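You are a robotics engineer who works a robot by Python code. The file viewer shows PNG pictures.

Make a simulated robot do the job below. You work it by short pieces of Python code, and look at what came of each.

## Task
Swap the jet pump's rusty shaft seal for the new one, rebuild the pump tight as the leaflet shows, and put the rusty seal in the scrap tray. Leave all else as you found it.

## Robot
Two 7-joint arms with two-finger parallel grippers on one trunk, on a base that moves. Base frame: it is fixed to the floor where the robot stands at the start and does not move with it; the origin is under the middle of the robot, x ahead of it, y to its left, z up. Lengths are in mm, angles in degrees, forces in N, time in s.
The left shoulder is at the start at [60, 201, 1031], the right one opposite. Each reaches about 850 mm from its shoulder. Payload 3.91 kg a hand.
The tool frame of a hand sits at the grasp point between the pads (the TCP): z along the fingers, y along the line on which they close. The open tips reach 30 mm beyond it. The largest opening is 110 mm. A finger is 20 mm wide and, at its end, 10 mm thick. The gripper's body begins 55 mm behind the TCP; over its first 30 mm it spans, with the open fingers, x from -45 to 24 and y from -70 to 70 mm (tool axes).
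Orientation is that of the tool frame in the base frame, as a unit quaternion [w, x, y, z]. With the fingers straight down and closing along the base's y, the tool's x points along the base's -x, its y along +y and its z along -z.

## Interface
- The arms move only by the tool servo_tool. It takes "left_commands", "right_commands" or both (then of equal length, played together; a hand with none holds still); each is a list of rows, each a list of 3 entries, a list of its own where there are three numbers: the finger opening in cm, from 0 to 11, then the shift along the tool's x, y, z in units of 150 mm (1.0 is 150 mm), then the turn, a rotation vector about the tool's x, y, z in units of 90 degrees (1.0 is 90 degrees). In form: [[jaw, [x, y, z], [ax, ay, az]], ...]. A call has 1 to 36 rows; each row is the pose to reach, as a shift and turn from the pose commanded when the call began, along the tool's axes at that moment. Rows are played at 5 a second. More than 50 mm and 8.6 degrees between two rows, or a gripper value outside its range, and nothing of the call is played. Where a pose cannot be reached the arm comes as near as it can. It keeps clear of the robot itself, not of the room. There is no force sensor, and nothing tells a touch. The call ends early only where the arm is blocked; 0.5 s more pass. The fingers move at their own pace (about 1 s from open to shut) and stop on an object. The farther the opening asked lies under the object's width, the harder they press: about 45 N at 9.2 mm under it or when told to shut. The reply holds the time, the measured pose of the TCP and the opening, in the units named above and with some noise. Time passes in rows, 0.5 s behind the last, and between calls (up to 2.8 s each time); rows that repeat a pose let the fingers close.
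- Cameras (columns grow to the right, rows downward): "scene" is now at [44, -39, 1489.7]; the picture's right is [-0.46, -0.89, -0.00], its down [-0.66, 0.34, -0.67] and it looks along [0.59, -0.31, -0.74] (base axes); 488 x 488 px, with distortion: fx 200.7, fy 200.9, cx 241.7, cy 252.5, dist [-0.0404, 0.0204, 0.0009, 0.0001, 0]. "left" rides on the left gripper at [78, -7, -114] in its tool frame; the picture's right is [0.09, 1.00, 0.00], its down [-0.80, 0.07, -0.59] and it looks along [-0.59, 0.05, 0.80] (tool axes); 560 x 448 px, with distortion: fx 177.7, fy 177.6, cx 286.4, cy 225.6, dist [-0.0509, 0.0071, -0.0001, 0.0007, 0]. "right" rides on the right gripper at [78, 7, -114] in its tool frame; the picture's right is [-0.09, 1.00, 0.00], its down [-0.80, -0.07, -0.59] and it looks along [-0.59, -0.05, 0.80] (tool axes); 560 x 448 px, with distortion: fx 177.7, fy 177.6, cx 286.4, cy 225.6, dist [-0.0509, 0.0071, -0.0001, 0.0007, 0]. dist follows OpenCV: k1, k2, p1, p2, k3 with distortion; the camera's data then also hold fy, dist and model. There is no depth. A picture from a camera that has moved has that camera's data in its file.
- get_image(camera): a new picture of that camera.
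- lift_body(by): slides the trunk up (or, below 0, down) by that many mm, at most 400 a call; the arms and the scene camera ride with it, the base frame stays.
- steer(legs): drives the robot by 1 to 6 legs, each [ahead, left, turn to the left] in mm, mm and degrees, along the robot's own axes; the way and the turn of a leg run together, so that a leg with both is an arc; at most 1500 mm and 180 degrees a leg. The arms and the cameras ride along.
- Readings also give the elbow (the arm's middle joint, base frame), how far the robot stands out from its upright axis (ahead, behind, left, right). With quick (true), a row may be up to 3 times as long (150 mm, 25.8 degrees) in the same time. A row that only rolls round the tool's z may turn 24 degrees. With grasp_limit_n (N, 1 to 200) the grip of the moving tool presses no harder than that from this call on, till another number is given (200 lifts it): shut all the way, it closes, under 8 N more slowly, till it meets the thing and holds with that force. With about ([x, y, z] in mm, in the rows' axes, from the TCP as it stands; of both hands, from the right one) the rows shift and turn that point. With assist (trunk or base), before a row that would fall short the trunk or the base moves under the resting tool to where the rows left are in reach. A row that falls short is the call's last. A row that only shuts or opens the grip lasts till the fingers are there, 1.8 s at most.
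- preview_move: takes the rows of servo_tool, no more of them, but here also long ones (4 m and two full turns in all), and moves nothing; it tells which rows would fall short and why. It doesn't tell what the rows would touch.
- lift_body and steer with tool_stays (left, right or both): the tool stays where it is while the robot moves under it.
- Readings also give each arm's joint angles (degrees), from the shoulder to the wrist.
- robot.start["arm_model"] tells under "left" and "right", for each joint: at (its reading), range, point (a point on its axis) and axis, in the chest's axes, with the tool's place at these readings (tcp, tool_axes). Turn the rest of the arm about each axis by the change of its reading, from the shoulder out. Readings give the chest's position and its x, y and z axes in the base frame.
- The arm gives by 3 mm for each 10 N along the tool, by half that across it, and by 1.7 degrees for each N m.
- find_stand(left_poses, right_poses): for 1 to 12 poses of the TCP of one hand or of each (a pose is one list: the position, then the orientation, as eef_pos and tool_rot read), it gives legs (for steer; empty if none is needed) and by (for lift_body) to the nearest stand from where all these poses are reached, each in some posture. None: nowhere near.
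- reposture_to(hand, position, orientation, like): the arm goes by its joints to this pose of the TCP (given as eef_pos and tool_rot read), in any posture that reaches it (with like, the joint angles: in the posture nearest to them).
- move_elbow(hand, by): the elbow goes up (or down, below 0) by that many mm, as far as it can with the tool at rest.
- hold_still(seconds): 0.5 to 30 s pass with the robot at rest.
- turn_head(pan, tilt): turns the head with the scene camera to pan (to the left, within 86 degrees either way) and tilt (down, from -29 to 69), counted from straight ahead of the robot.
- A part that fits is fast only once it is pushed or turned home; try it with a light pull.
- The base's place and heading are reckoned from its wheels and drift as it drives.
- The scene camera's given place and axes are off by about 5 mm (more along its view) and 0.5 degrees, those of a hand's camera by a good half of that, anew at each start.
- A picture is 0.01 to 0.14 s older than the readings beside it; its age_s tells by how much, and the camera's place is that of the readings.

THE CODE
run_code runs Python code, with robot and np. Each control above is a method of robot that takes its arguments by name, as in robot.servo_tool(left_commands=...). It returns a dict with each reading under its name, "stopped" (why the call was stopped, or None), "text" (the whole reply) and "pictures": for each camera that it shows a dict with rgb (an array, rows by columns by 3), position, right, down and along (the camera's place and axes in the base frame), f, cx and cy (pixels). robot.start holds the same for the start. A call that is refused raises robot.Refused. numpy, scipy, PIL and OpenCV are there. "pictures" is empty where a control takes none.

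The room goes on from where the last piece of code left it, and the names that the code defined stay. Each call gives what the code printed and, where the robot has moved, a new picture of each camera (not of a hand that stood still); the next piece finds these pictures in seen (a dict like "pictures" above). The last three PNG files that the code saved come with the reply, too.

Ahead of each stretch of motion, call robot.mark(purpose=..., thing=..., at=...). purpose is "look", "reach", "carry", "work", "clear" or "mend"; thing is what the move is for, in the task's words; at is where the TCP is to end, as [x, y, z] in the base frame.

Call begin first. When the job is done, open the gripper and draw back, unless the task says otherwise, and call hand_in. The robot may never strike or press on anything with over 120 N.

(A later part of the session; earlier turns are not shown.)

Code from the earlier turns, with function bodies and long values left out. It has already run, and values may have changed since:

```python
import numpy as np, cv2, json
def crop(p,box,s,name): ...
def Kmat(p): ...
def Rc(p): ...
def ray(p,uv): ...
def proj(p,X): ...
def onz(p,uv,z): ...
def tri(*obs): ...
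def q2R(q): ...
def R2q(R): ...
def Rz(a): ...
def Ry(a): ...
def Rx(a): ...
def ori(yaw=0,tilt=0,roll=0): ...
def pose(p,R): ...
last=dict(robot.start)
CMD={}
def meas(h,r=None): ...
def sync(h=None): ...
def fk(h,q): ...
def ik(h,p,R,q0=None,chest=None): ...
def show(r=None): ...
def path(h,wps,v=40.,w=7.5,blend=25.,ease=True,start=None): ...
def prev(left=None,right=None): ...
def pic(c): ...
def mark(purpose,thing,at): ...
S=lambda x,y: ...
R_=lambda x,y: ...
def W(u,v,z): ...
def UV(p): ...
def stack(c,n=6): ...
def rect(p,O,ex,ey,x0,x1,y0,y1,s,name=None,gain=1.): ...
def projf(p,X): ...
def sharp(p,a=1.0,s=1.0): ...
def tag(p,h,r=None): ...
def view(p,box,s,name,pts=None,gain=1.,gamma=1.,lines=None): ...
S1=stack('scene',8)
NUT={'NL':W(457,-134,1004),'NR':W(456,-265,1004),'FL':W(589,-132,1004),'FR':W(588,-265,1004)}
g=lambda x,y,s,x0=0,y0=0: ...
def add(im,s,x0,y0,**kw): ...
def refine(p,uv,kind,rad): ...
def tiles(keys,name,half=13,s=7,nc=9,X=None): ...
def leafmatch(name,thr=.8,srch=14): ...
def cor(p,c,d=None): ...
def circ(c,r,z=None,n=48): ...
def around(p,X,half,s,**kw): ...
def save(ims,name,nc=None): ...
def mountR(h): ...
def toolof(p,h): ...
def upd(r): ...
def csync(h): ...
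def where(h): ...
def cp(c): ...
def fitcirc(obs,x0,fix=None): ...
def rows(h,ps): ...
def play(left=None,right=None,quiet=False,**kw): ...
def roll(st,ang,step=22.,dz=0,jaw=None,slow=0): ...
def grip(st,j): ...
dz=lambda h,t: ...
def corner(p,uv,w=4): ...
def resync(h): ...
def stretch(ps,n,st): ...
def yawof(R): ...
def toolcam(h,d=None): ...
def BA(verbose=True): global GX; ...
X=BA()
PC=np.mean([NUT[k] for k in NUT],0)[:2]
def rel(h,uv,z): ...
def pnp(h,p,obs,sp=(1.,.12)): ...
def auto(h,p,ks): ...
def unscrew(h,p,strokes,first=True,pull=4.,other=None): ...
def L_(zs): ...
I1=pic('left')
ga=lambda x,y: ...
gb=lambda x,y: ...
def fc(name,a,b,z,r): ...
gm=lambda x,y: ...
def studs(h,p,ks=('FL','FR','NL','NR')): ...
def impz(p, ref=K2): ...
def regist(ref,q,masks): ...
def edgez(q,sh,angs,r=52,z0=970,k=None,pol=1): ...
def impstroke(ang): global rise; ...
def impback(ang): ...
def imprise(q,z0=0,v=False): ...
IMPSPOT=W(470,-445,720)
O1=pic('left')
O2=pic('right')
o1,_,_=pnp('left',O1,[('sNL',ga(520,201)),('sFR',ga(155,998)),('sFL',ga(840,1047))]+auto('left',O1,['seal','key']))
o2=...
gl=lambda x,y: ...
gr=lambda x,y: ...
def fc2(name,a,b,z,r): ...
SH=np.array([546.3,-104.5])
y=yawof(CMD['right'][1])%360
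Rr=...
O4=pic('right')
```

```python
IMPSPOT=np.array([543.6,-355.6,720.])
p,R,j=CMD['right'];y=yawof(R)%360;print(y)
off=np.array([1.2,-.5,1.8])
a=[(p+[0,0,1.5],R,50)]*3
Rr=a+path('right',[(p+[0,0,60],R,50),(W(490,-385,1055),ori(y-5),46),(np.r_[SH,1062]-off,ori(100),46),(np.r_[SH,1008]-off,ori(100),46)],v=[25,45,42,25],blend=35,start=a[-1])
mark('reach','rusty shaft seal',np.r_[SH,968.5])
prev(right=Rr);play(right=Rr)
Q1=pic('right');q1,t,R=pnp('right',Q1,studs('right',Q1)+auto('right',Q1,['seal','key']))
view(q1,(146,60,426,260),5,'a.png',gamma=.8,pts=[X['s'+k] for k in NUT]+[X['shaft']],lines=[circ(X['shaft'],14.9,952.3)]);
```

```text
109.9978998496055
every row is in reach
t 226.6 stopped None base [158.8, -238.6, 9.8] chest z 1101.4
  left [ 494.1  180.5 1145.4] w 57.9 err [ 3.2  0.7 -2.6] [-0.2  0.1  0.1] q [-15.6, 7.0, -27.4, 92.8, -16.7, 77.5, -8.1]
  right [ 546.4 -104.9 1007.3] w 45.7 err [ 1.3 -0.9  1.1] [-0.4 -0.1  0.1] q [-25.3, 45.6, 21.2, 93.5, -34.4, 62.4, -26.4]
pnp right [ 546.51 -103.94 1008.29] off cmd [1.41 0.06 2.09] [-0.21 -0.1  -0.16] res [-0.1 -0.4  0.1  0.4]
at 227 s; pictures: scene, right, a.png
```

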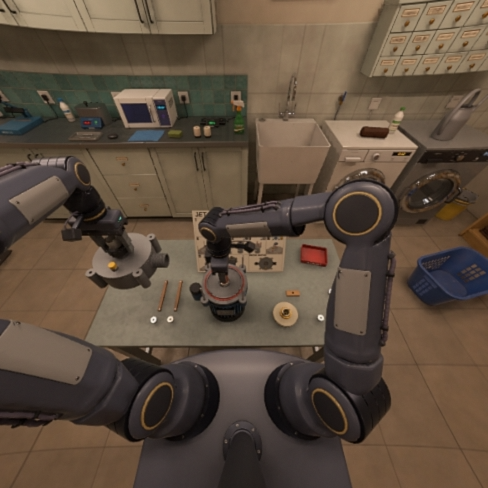

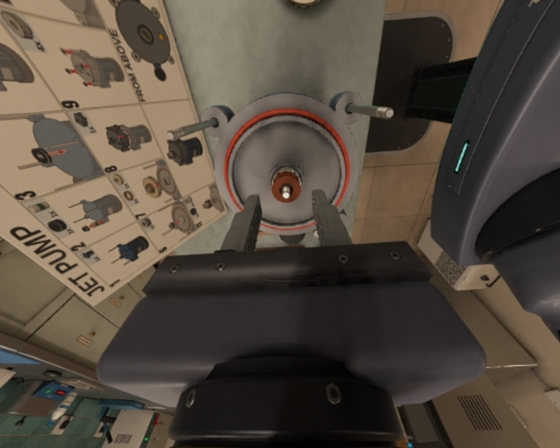

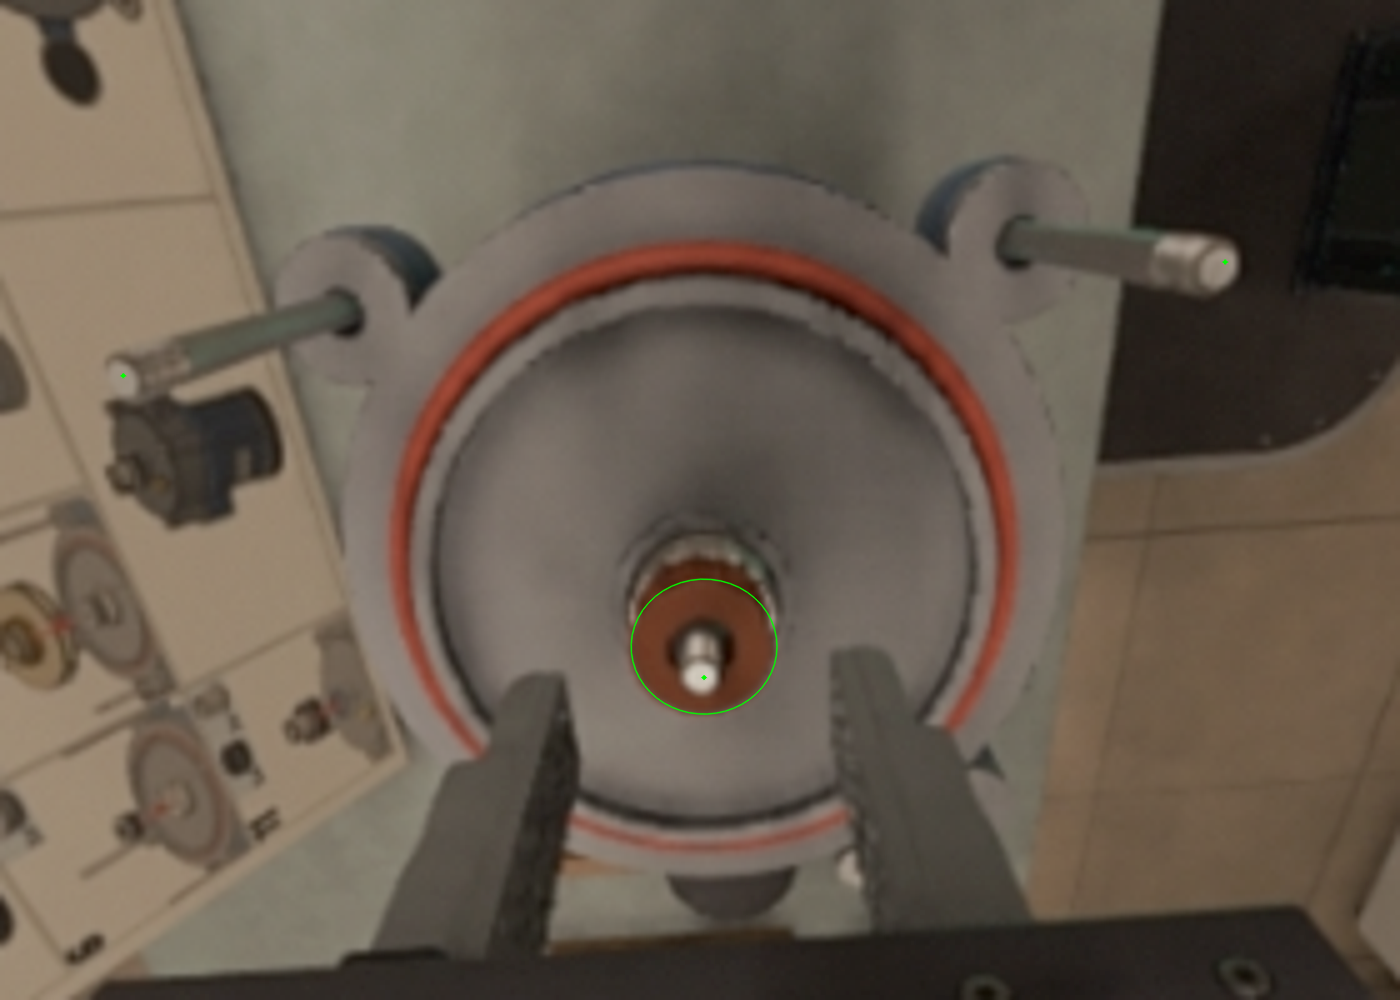

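```python
d=rel('right',g(701,677,5,146,60),t[2]-965);print(d)
p,R,j=CMD['right'];q=p+R@[d[0],d[1],0]+[0,0,969.8-(t[2]+1007.3)/2]
a=path('right',[(q+[0,0,12],R,46),(q,R,46)],v=[16,7],blend=4);a+=[a[-1]]+grip(a[-1],0)
play(right=a);where('right');Q2=pic('right');SEALCMD=[q.copy(),R.copy()];Q2l=pic('left')
mark('carry','rusty shaft seal',W(775,-635,765))
play(right=[(q+[0,0,z],R,0) for z in(2,5,8,11)]);where('right');Q3=pic('right');Q3l=pic('left')
save([view(E,(256,170,316,230),12,None,gamma=.7) for E in(Q2,Q3)]+[view(E,(85,112,145,172),12,None,gamma=.7) for E in(Q2l,Q3l)],'a.png',2)
```

```text
[ 0.4  -0.15 43.29]
t 228.8 stopped None base [158.8, -238.6, 9.8] chest z 1101.4
  left [ 494.   180.5 1145.4] w 57.9 err [ 3.1  0.7 -2.6] [-0.2  0.1  0.1] q [-15.5, 7.0, -27.4, 92.8, -16.7, 77.5, -8.1]
  right [ 545.9 -103.3  969.7] w 27.5 err [0.6 1.1 1.5] [-0.5 -0.2  0.1] q [-25.2, 49.3, 19.2, 95.1, -36.6, 57.4, -24.9]
at right [ 545.81 -104.12  968.85] off cmd [0.49 0.25 0.64] [-0.47 -0.14  0.11]
t 230.0 stopped None base [158.8, -238.6, 9.8] chest z 1101.4
  left [ 494.1  180.5 1145.4] w 57.9 err [ 3.2  0.7 -2.6] [-0.2  0.1  0.1] q [-15.6, 7.0, -27.4, 92.8, -16.7, 77.5, -8.1]
  right [ 545.8 -104.   981.5] w 27.5 err [0.5 0.4 2.3] [-0.5 -0.   0.2] q [-25.3, 48.2, 19.7, 94.7, -35.8, 58.9, -25.5]
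at right [ 545.29 -103.69  980.75] off cmd [-0.03  0.68  1.55] [-0.4  -0.01  0.15]
at 230 s; pictures: scene, right, a.png
```

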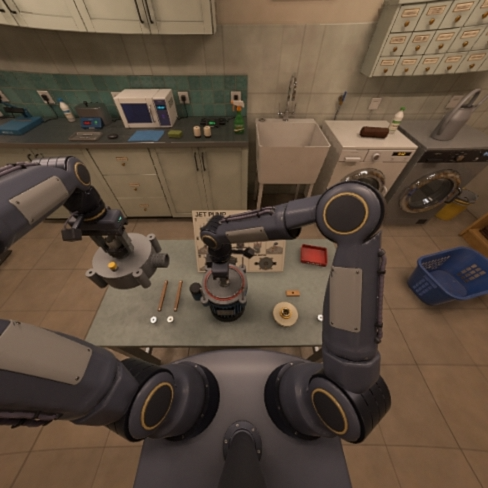

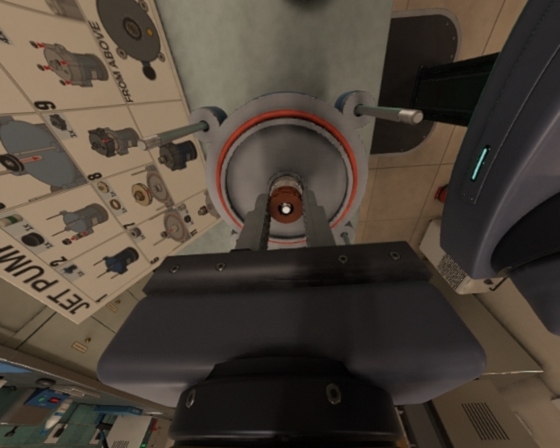

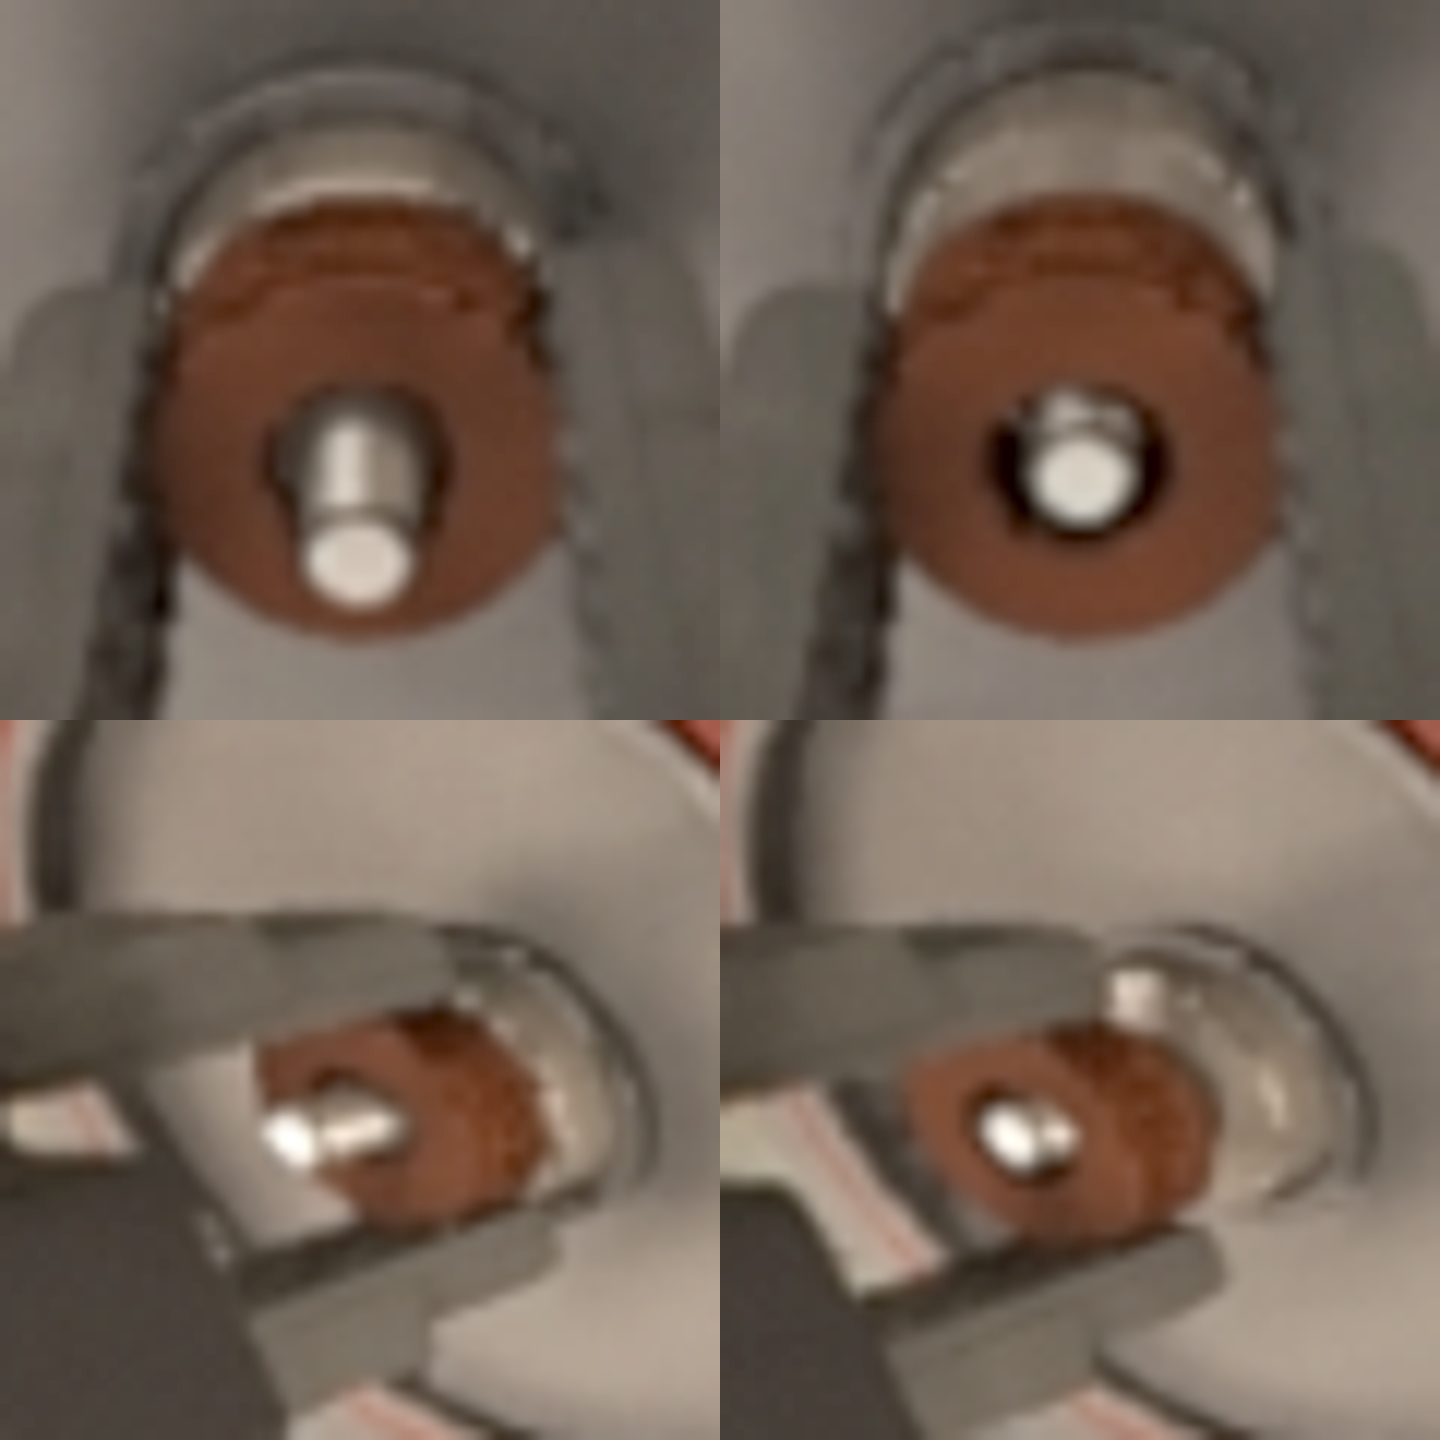

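```python
s1=cor(S1,'scene');i1=cor(I1,'left');gs=lambda x,y:g(x,y,6,150,200)
for a,b in zip([(912,266),(1060,286),(1058,393),(899,370)],[(165.5,232),(128,224),(121.5,195.5),(168.5,203.5)]):
    P_,e=tri((s1,gs(*a)),(i1,b));print(P_,UV(P_),e)
def tilted(yaw,az,t): return Rz(az)@Ry(-t)@Rz(-az)@ori(yaw)
for t in (0,15,25):
    print(t,ik('right',W(775,-635,762)-[0,0,0],tilted(100,-5,t),q0=[17,70,-14,55,3,30,-110]))
```

```text
[ 934.3 -428.6  744.1] [ 843.6 -587.3  744.1] [0.2, 0.2]
[ 941.9 -561.3  734.9] [ 827.6 -719.2  734.9] [0.1, 0.1]
[ 820.2 -547.2  742.1] [ 710.3 -683.8  742.1] [1.7, 1.7]
[ 835.1 -422.2  717.1] [ 747.1 -563.4  717.1] [2.6, 2.6]
0 (array([  16.,   87.,  -18.,   19.,   -1.,   68., -106.]), 0.0)
15 (array([  12.,   75.,  -19.,   49.,   -0.,   35., -106.]), 0.0)
25 (array([  11.,   72.,  -20.,   61.,    1.,   17., -107.]), 0.0)
at 230 s; pictures: none, as the robot has not moved
```

```python
p,R,j=CMD['right'];TR=W(772,-637,759.5)-[1.5,-1,1.8];Rt=tilted(100,-5,8)
Rr=path('right',[(p+[0,0,30],R,0),(p+[0,0,75],R,0),(W(545,-360,1058),R,0),(TR+[-25,5,110],Rt,0),(TR+[0,0,22],Rt,0),(TR,Rt,0)],v=[10,25,42,45,32,9],blend=35)
print(len(Rr));prev(right=Rr);play(right=Rr);where('right')
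Q4=pic('right');view(Q4,(136,70,436,260),5,'a.png',gamma=.7)
view(pic('left'),(85,112,160,172),12,'b.png',gamma=.8);
```

```text
24
every row is in reach
t 236.0 stopped None base [158.8, -238.6, 9.8] chest z 1100.5
  left [ 494.9  179.4 1146.1] w 57.9 err [ 4.  -0.4 -1.9] [-0.2  0.1  0.1] q [-15.6, 6.9, -27.4, 92.9, -16.7, 77.5, -8.1]
  right [ 872.7 -488.6  761.4] w 27.5 err [1.6 0.6 3.7] [-0.2 -0.1  0.2] q [23.3, 77.1, 11.7, 41.5, -38.2, 51.0, -92.0]
at right [ 872.39 -488.42  762.38] off cmd [1.29 0.8  4.68] [-0.29 -0.11  0.1 ]
at 236 s; pictures: scene, right, a.png, b.png
```

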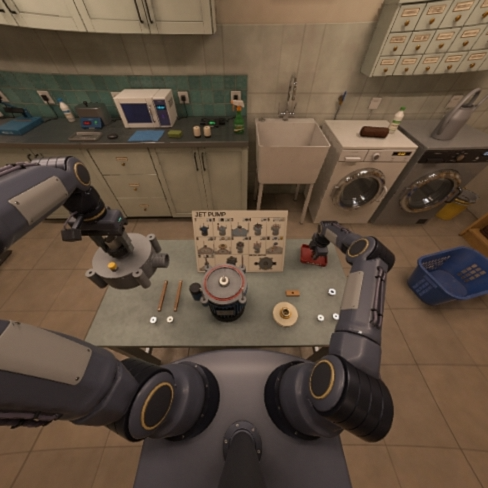

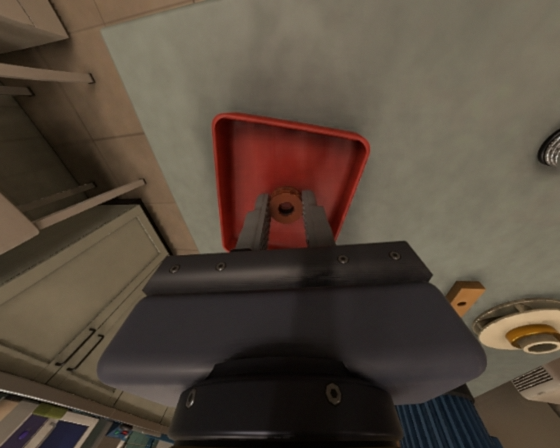

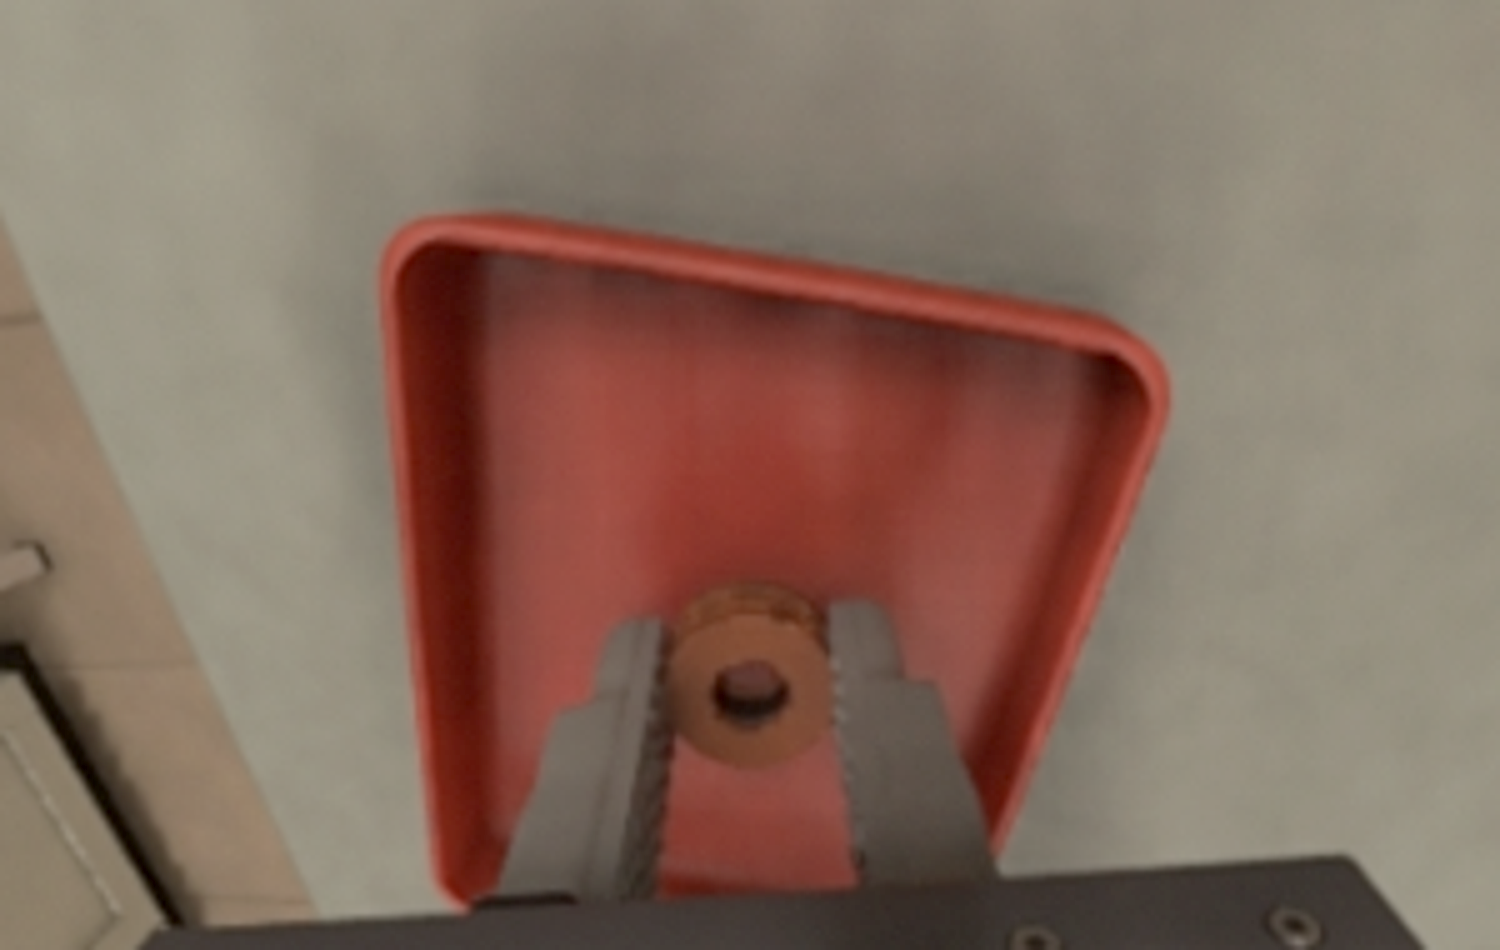

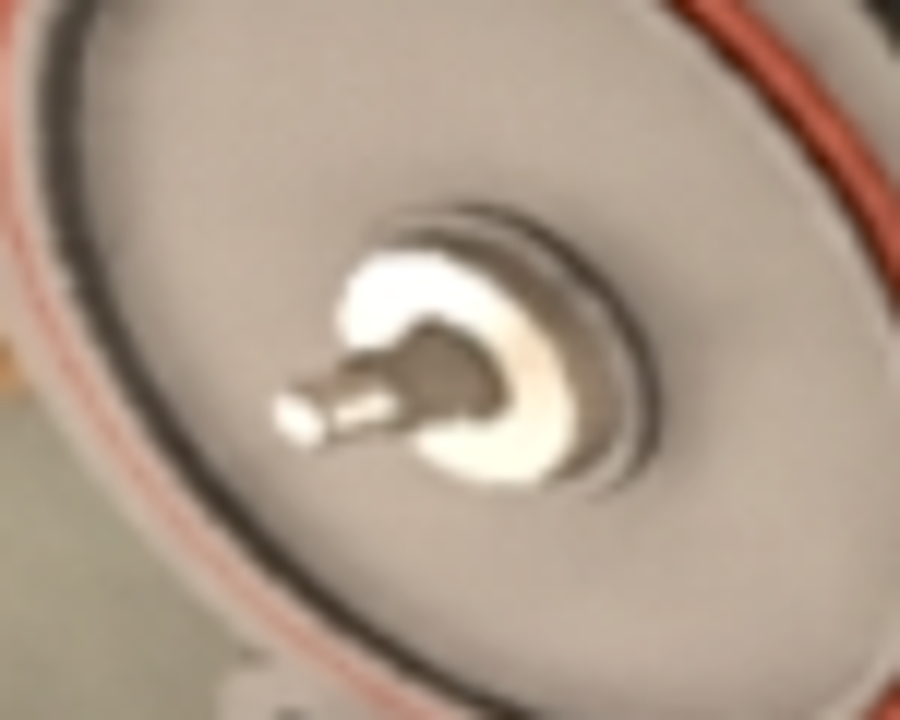

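```python
p,R,j=CMD['right'];p=p-[0,0,4.5]
a=[(p+[0,0,2],R,0),(p,R,0),(p,R,0),(p,R,42)]
play(right=a,quiet=True);print(last['right_eef_pos'])
NS=np.array([681.5,-563.7]);off=np.array([1.5,0,2.5])
mark('reach','new shaft seal',np.r_[NS,752.3])
Rr=path('right',[(p+[-4,0,52],R,46),(np.r_[NS,808]-off+[15,6,0],ori(100),46),(np.r_[NS,786]-off,ori(100),46)],v=[22,38,18],blend=22)
play(right=Rr);t,R=where('right')
T1=pic('right');uv=refine(T1,projf(cor(T1,'right'),np.r_[NS,735.3])[0],'dark',8);print(uv,rel('right',uv,t[2]-735.3))
save([view(T1,(246,150,326,230),9,None,gamma=.7),view(pic('scene'),(290,232,350,292),12,None,gamma=.7)],'a.png')
```

```text
[872.4, -489.1, 758.7]
t 239.7 stopped None base [158.8, -238.6, 9.8] chest z 1100.1
  left [ 495.   179.2 1146.2] w 57.9 err [ 4.1 -0.6 -1.8] [-0.1  0.1  0.1] q [-15.6, 7.0, -27.4, 92.7, -16.7, 77.6, -8.1]
  right [ 682.1 -564.9  787.9] w 46.6 err [ 2.1 -1.2  4.4] [-0.3 -0.  -0. ] q [36.4, 51.2, 8.4, 89.5, -42.9, 36.1, -87.4]
at right [ 681.72 -564.31  787.73] off cmd [ 1.72 -0.61  4.23] [-0.27 -0.08  0.09]
[285.87 191.47] [-0.22 -0.14 52.43]
at 240 s; pictures: scene, right, a.png
```

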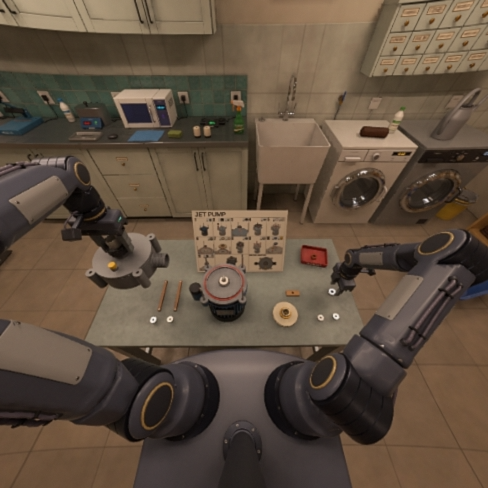

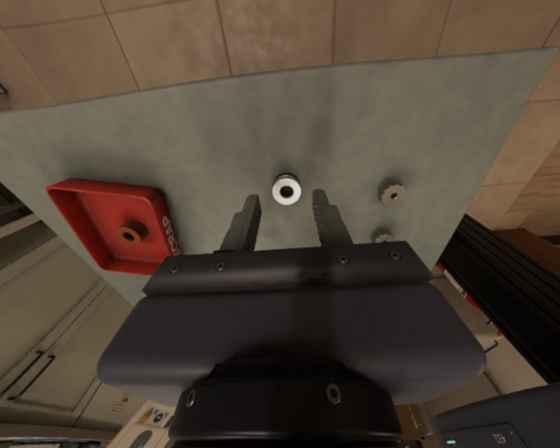

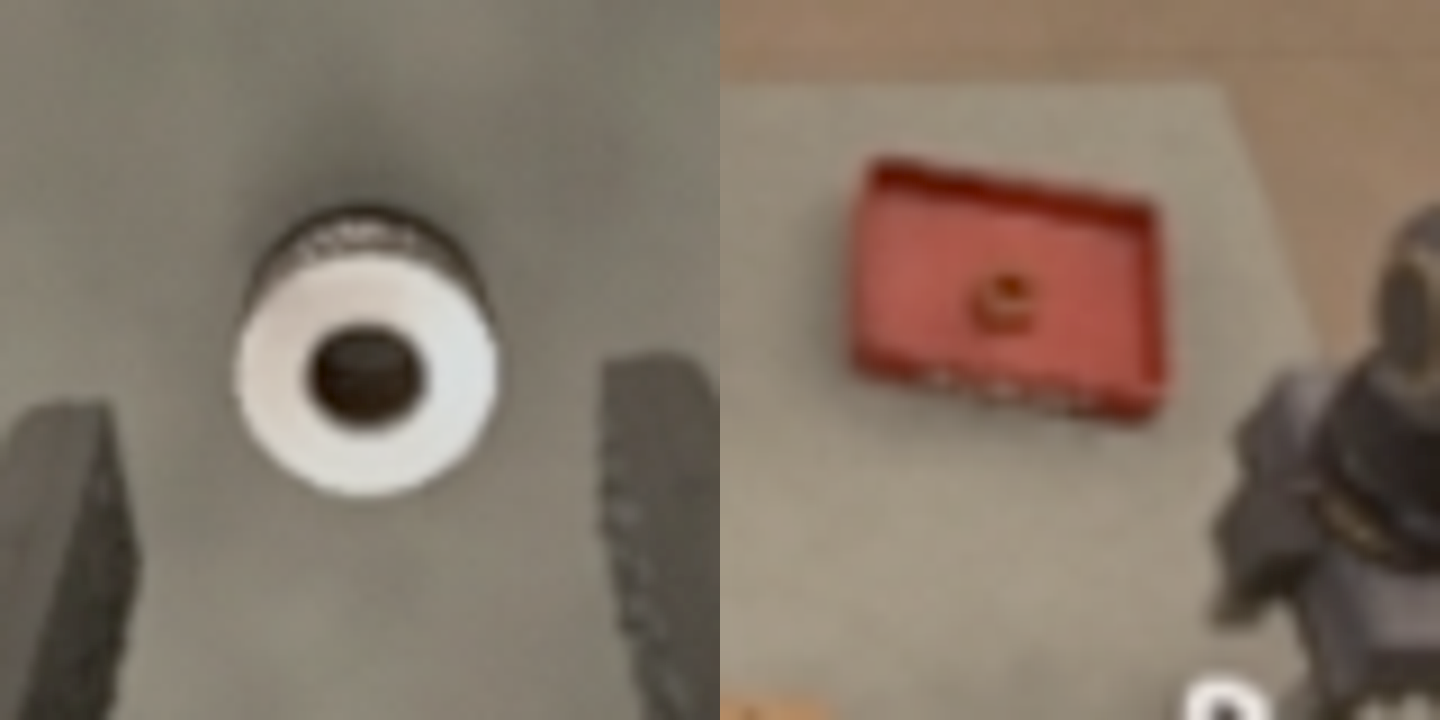

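```python
d=rel('right',g(366,374,9,246,150),52.4);print(d)
p,R,j=CMD['right'];q=p+R@[d[0],d[1],0]+[0,0,-34]
a=path('right',[(q+[0,0,10],R,46),(q,R,46)],v=[16,7],blend=4);a+=[a[-1]]+grip(a[-1],0)
play(right=a);t,_=where('right');T2=pic('right');ZS=(t[2]+last['right_eef_pos'][2])/2-720;print(ZS)
mark('carry','new shaft seal',np.r_[SH,970])
off=np.array([.8,.3,1.5])
Rr=path('right',[(q+[0,0,50],R,0),(W(545,-420,1040),R,0),(W(525,-300,1066),R,0),(np.r_[SH,1064]-off,R,0),(np.r_[SH,1005]-off,R,0)],v=[25,45,42,35,20],blend=30)
play(right=Rr)
T3=pic('right');T3l=pic('left');t3,t,R=pnp('right',T3,studs('right',T3))
save([view(E,(256,170,316,230),12,None,gamma=.7) for E in(Q2,T2,T3)]+[view(T3l,(70,112,130,172),12,None,gamma=.7)],'a.png',2)
```

```text
[ 0.15  0.25 52.4 ]
t 241.6 stopped None base [158.8, -238.5, 9.8] chest z 1100.5
  left [ 494.   179.7 1146.2] w 57.9 err [ 3.1 -0.1 -1.8] [-0.2  0.1  0.1] q [-15.5, 7.2, -27.4, 92.6, -16.6, 77.5, -8.2]
  right [ 683.9 -563.6  765.3] w 0.1 err [ 4.1  0.3 15.8] [-0.6 -1.  -0. ] q [36.1, 54.6, 6.9, 87.9, -44.2, 33.3, -86.3]
at right [ 684.92 -564.39  765.76] off cmd [ 5.13 -0.5  16.26] [-0.56 -0.9   0.12]
45.527768127185254
t 246.7 stopped None base [158.8, -238.6, 9.8] chest z 1101.7
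  left [ 494.5  179.7 1146.3] w 57.9 err [ 3.6 -0.1 -1.7] [-0.2  0.1  0.1] q [-15.5, 7.0, -27.4, 92.8, -16.7, 77.4, -8.1]
  right [ 546.7 -104.4 1006.1] w 0.1 err [1.2 0.4 2.6] [-0.3 -0.   0.1] q [-24.5, 46.0, 22.1, 93.4, -35.1, 62.6, -26.0]
pnp right [ 547.17 -104.03 1007.02] off cmd [1.67 0.77 3.52] [-0.2   0.03 -0.3 ] res [-0.1 -0.4  0.1  0.4]
at 247 s; pictures: scene, right, a.png
```

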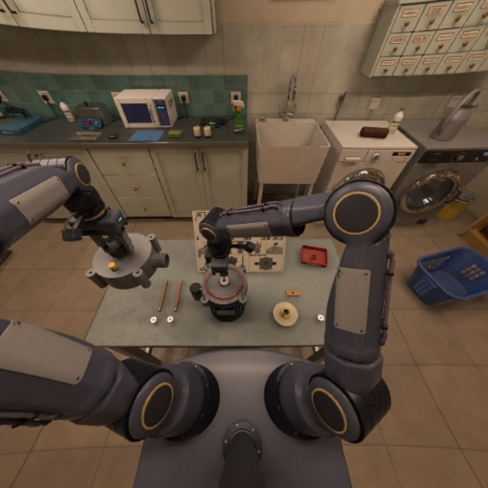

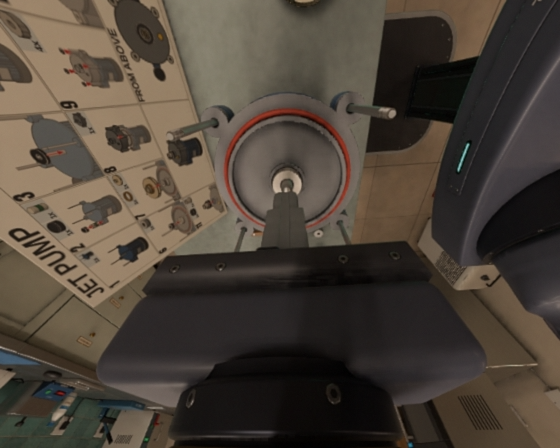

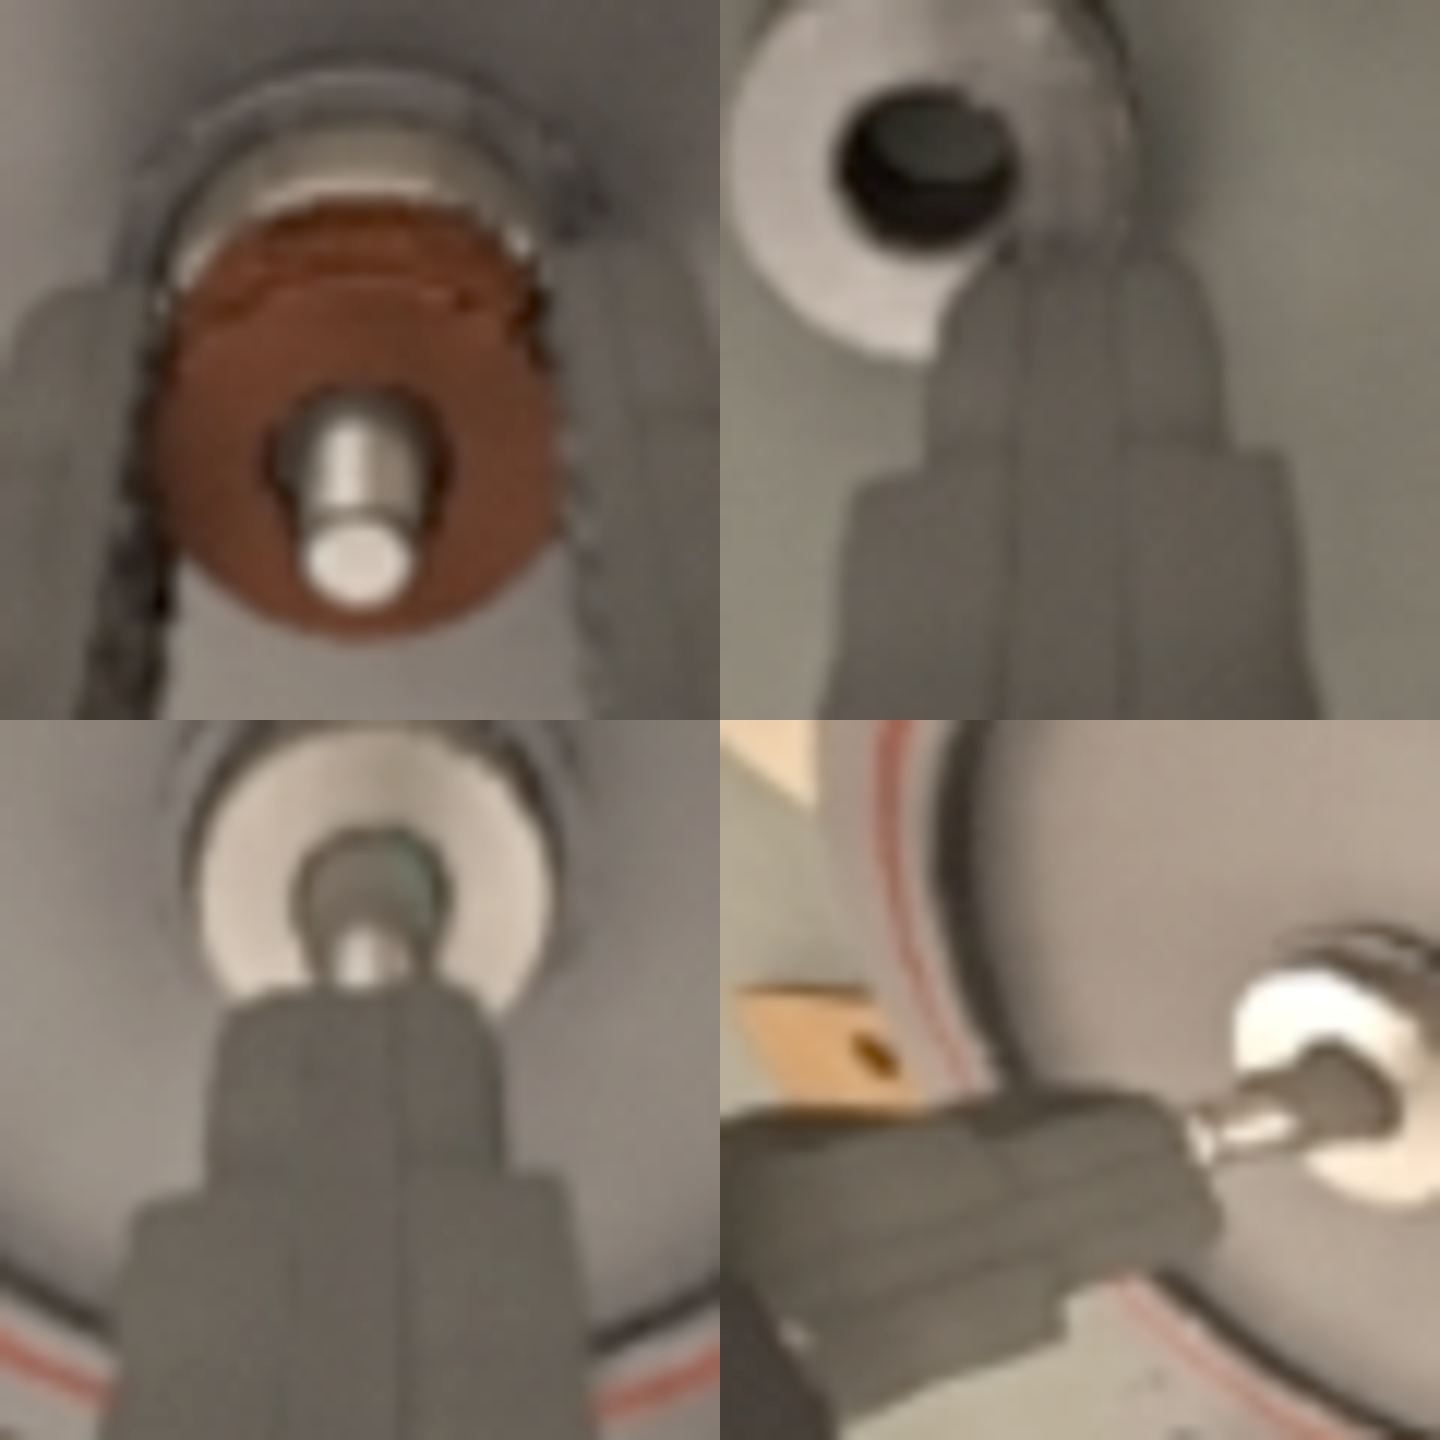

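```python
U1=pic('left');U2=pic('scene')
save([view(E,(0,60,120,180),7,None,gamma=.8) for E in(O1,U1)],'a.png')
view(U2,(260,235,380,345),8,'b.png',gamma=.7)
view(T2,(0,0,560,300),3,'c.png',gamma=.7)
print(rows('right',[tuple(CMD['right'])]))
for x in a: print(x[0],x[2])
```

```text
[[0.0, [0.0, 0.0, 0.0], [0.0, 0.0, 0.0]]]
[ 679.92 -563.77  774.91] 46
[ 679.79 -563.88  759.91] 46
[ 679.78 -563.89  752.58] 46
[ 679.78 -563.89  749.5 ] 46
[ 679.78 -563.89  749.5 ] 46
[ 679.78 -563.89  749.5 ] 0
at 247 s; pictures: a.png, b.png, c.png
```

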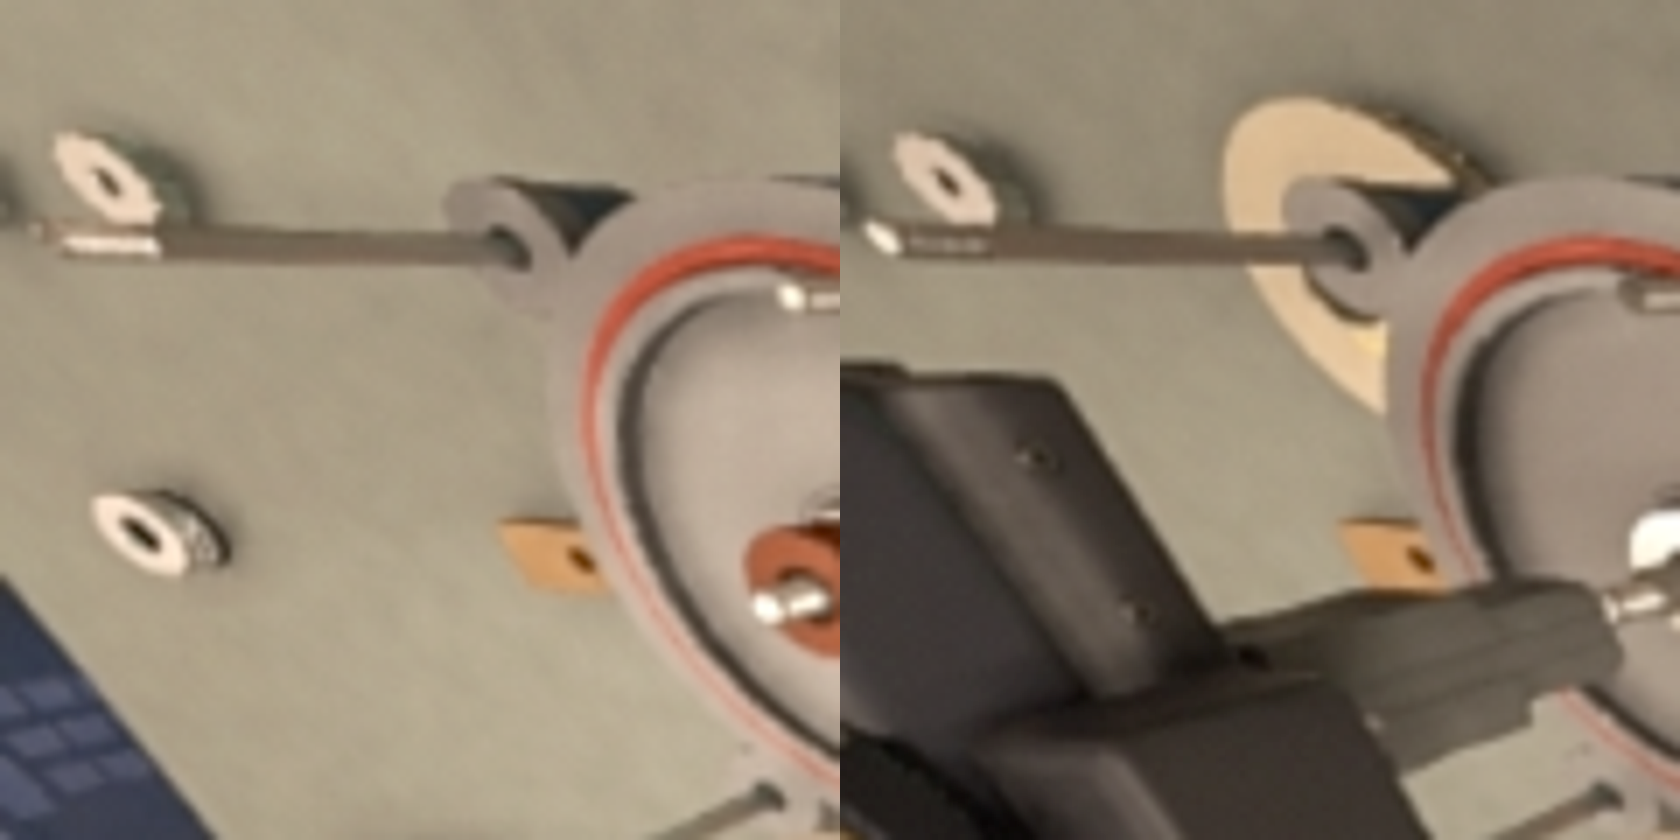

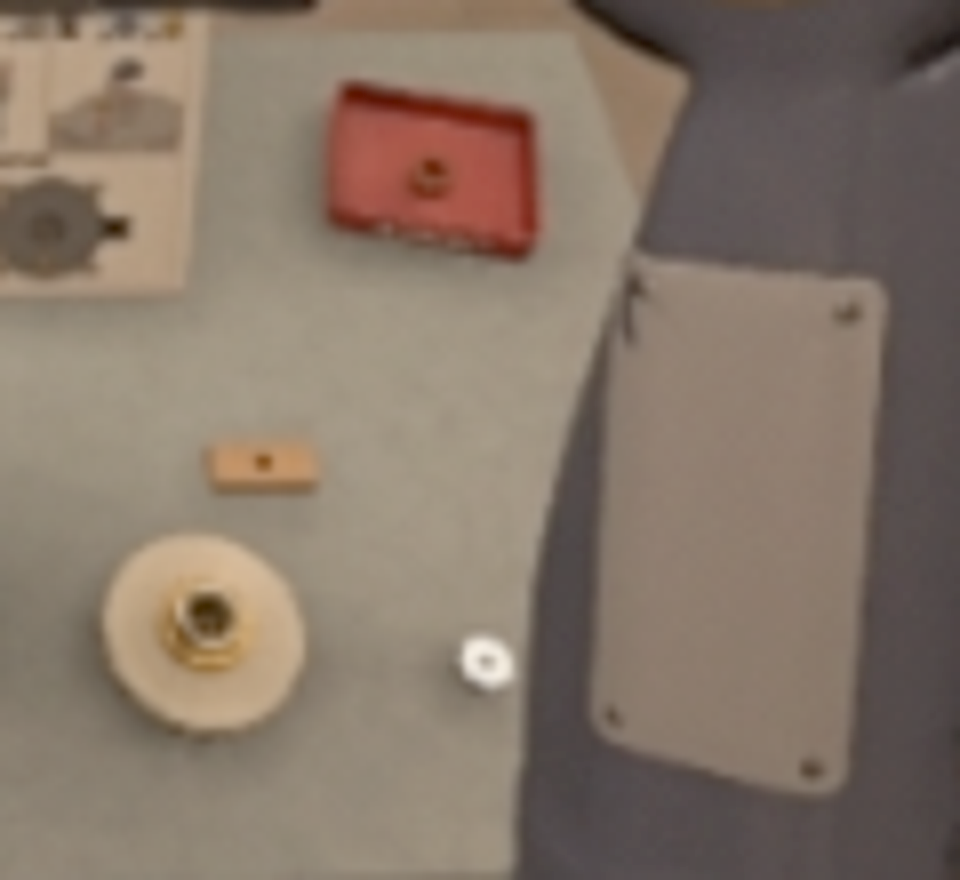

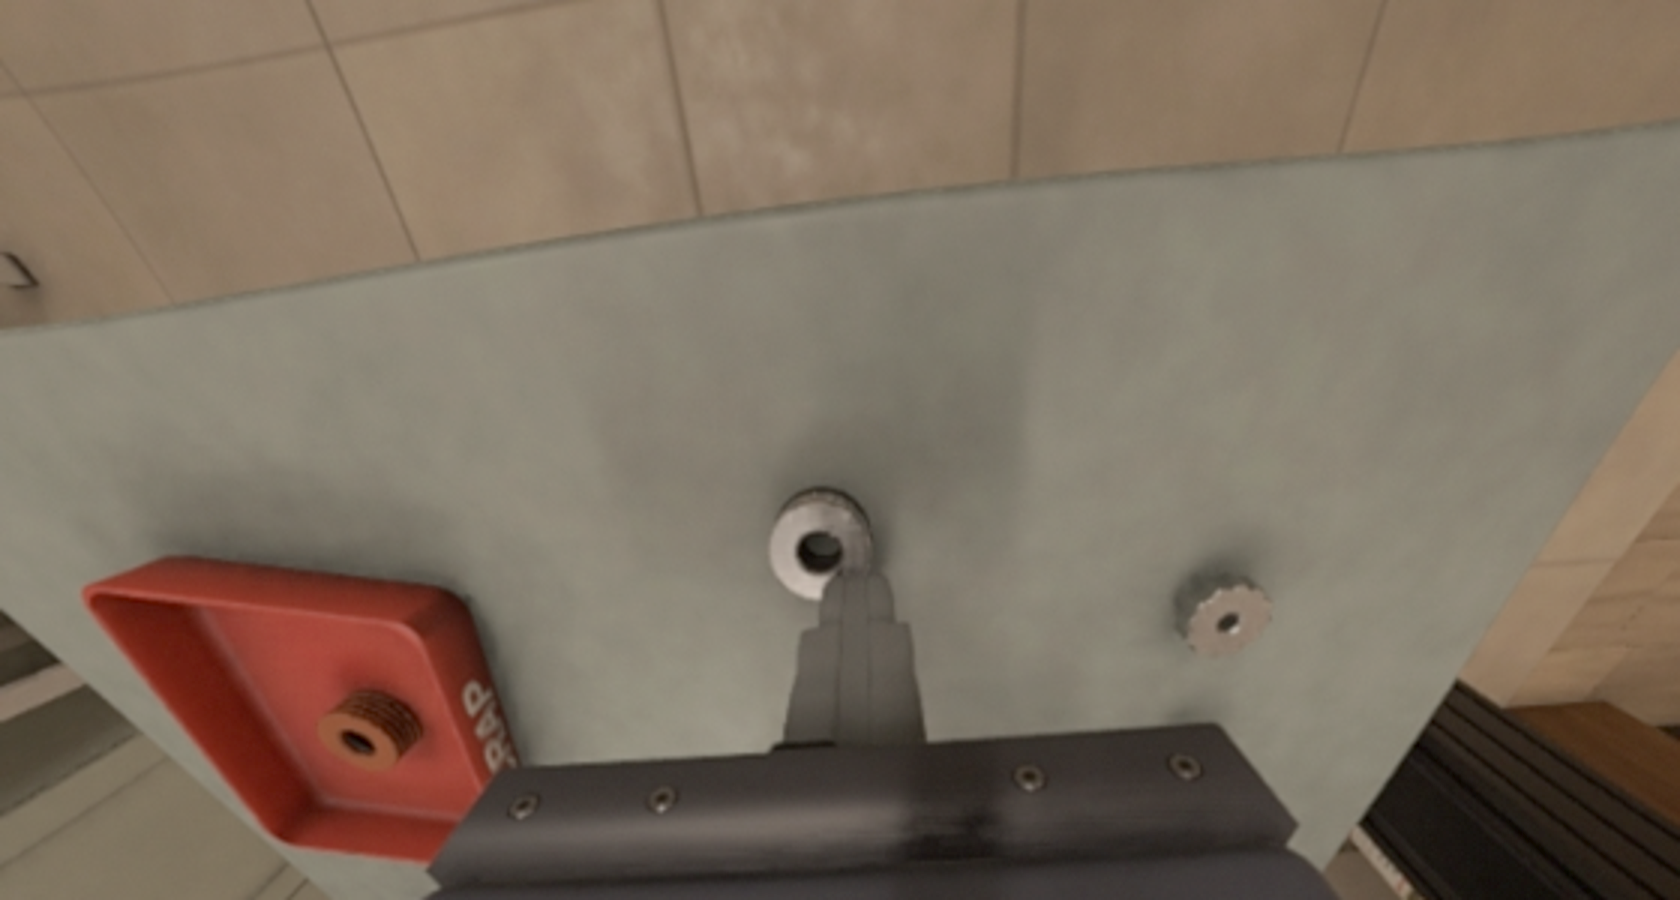

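```python
NS=onz(cor(T2,'right'),g(820,549,3),735.3)[:2];print(NS)
p,R,j=CMD['right'];off=np.array([1.9,-.8,4.])
mark('mend','new shaft seal',np.r_[NS,753])
Rr=path('right',[(p+[0,0,58],R,52),(W(528,-310,1062),R,52),(W(560,-520,980),R,52),(np.r_[NS,830]-off,R,52),(np.r_[NS,784]-off,R,52)],v=[25,42,45,42,20],blend=35)
play(right=Rr);t,R=where('right')
T4=pic('right');uv=refine(T4,projf(cor(T4,'right'),np.r_[NS,735.3])[0],'dark',8);print(uv,rel('right',uv,t[2]-735.3))
view(T4,(246,150,326,230),9,'a.png',gamma=.7);
```

```text
[ 698.03 -581.82]
t 251.7 stopped None base [158.8, -238.6, 9.8] chest z 1101.5
  left [ 494.9  179.3 1144.4] w 57.9 err [ 4.  -0.5 -3.6] [-0.1  0.1  0.1] q [-15.6, 7.0, -27.4, 92.7, -16.7, 77.6, -8.1]
  right [ 698.2 -584.1  784.7] w 52.1 err [ 2.1 -3.1  4.7] [-0.2 -0.1  0.1] q [38.0, 53.2, 9.1, 83.8, -40.7, 38.7, -92.0]
at right [ 699.16 -582.5   784.1 ] off cmd [ 3.03 -1.48  4.1 ] [-0.21 -0.11  0.11]
[288.22 195.6 ] [-3.21  1.96 48.8 ]
at 252 s; pictures: scene, right, a.png
```

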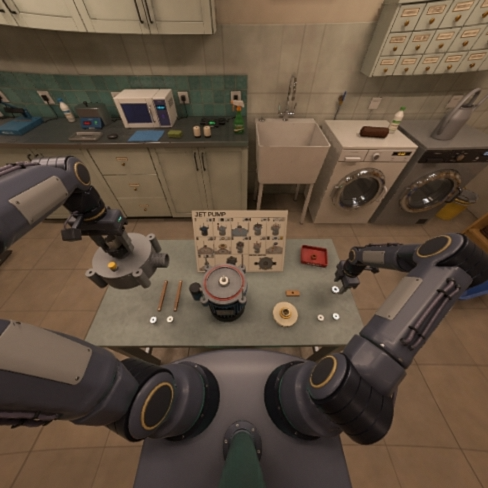

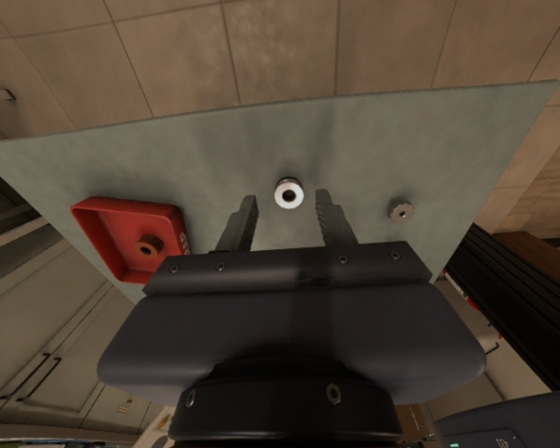

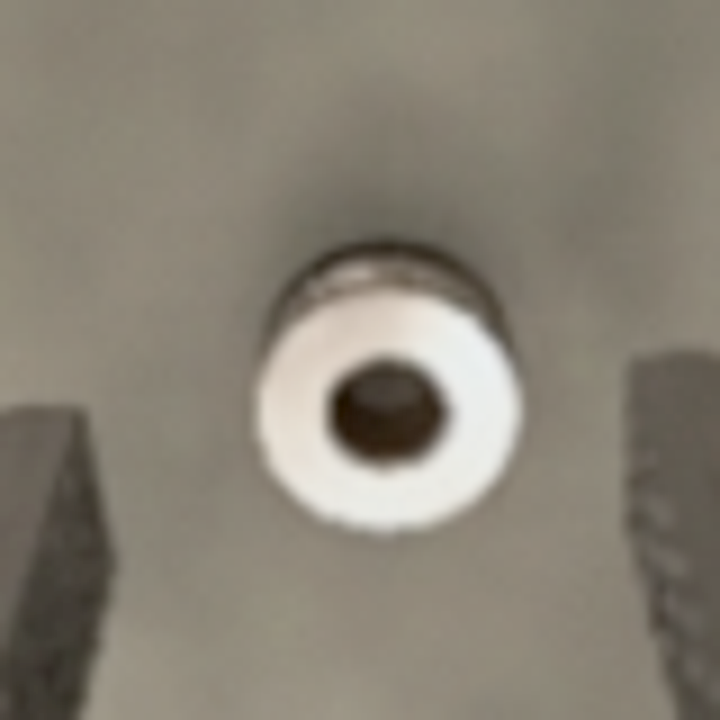

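```python
d=rel('right',g(389,409,9,246,150),49.1);print(d)
p,R,j=CMD['right'];q=p+R@[d[0],d[1],0]+[0,0,-30.7]
a=path('right',[(q+[0,0,15],R,52),(q,R,52)],v=[10,7],blend=4)
play(right=a);t,_=where('right');T5=pic('right')
uv=refine(T5,(286,208),'dark',9);print(uv,rel('right',uv,t[2]-735.3))
view(T5,(246,160,326,240),9,'a.png',gamma=.7);
```

```text
[-2.74  2.56 49.1 ]
t 253.0 stopped None base [158.8, -238.6, 9.8] chest z 1101.5
  left [ 494.9  179.2 1144.4] w 57.9 err [ 4.  -0.6 -3.6] [-0.1  0.1  0.1] q [-15.6, 7.0, -27.4, 92.7, -16.7, 77.6, -8.1]
  right [ 695.2 -579.8  754.7] w 52.1 err [ 2.1 -1.   5.4] [-0.2 -0.1  0.1] q [37.8, 57.1, 7.6, 82.7, -41.9, 35.7, -90.8]
at right [ 695.85 -581.06  753.63] off cmd [ 2.72 -2.3   4.33] [-0.19 -0.04  0.08]
[285.57 207.33] [ 1.33 -0.26 18.33]
at 253 s; pictures: scene, right, a.png
```

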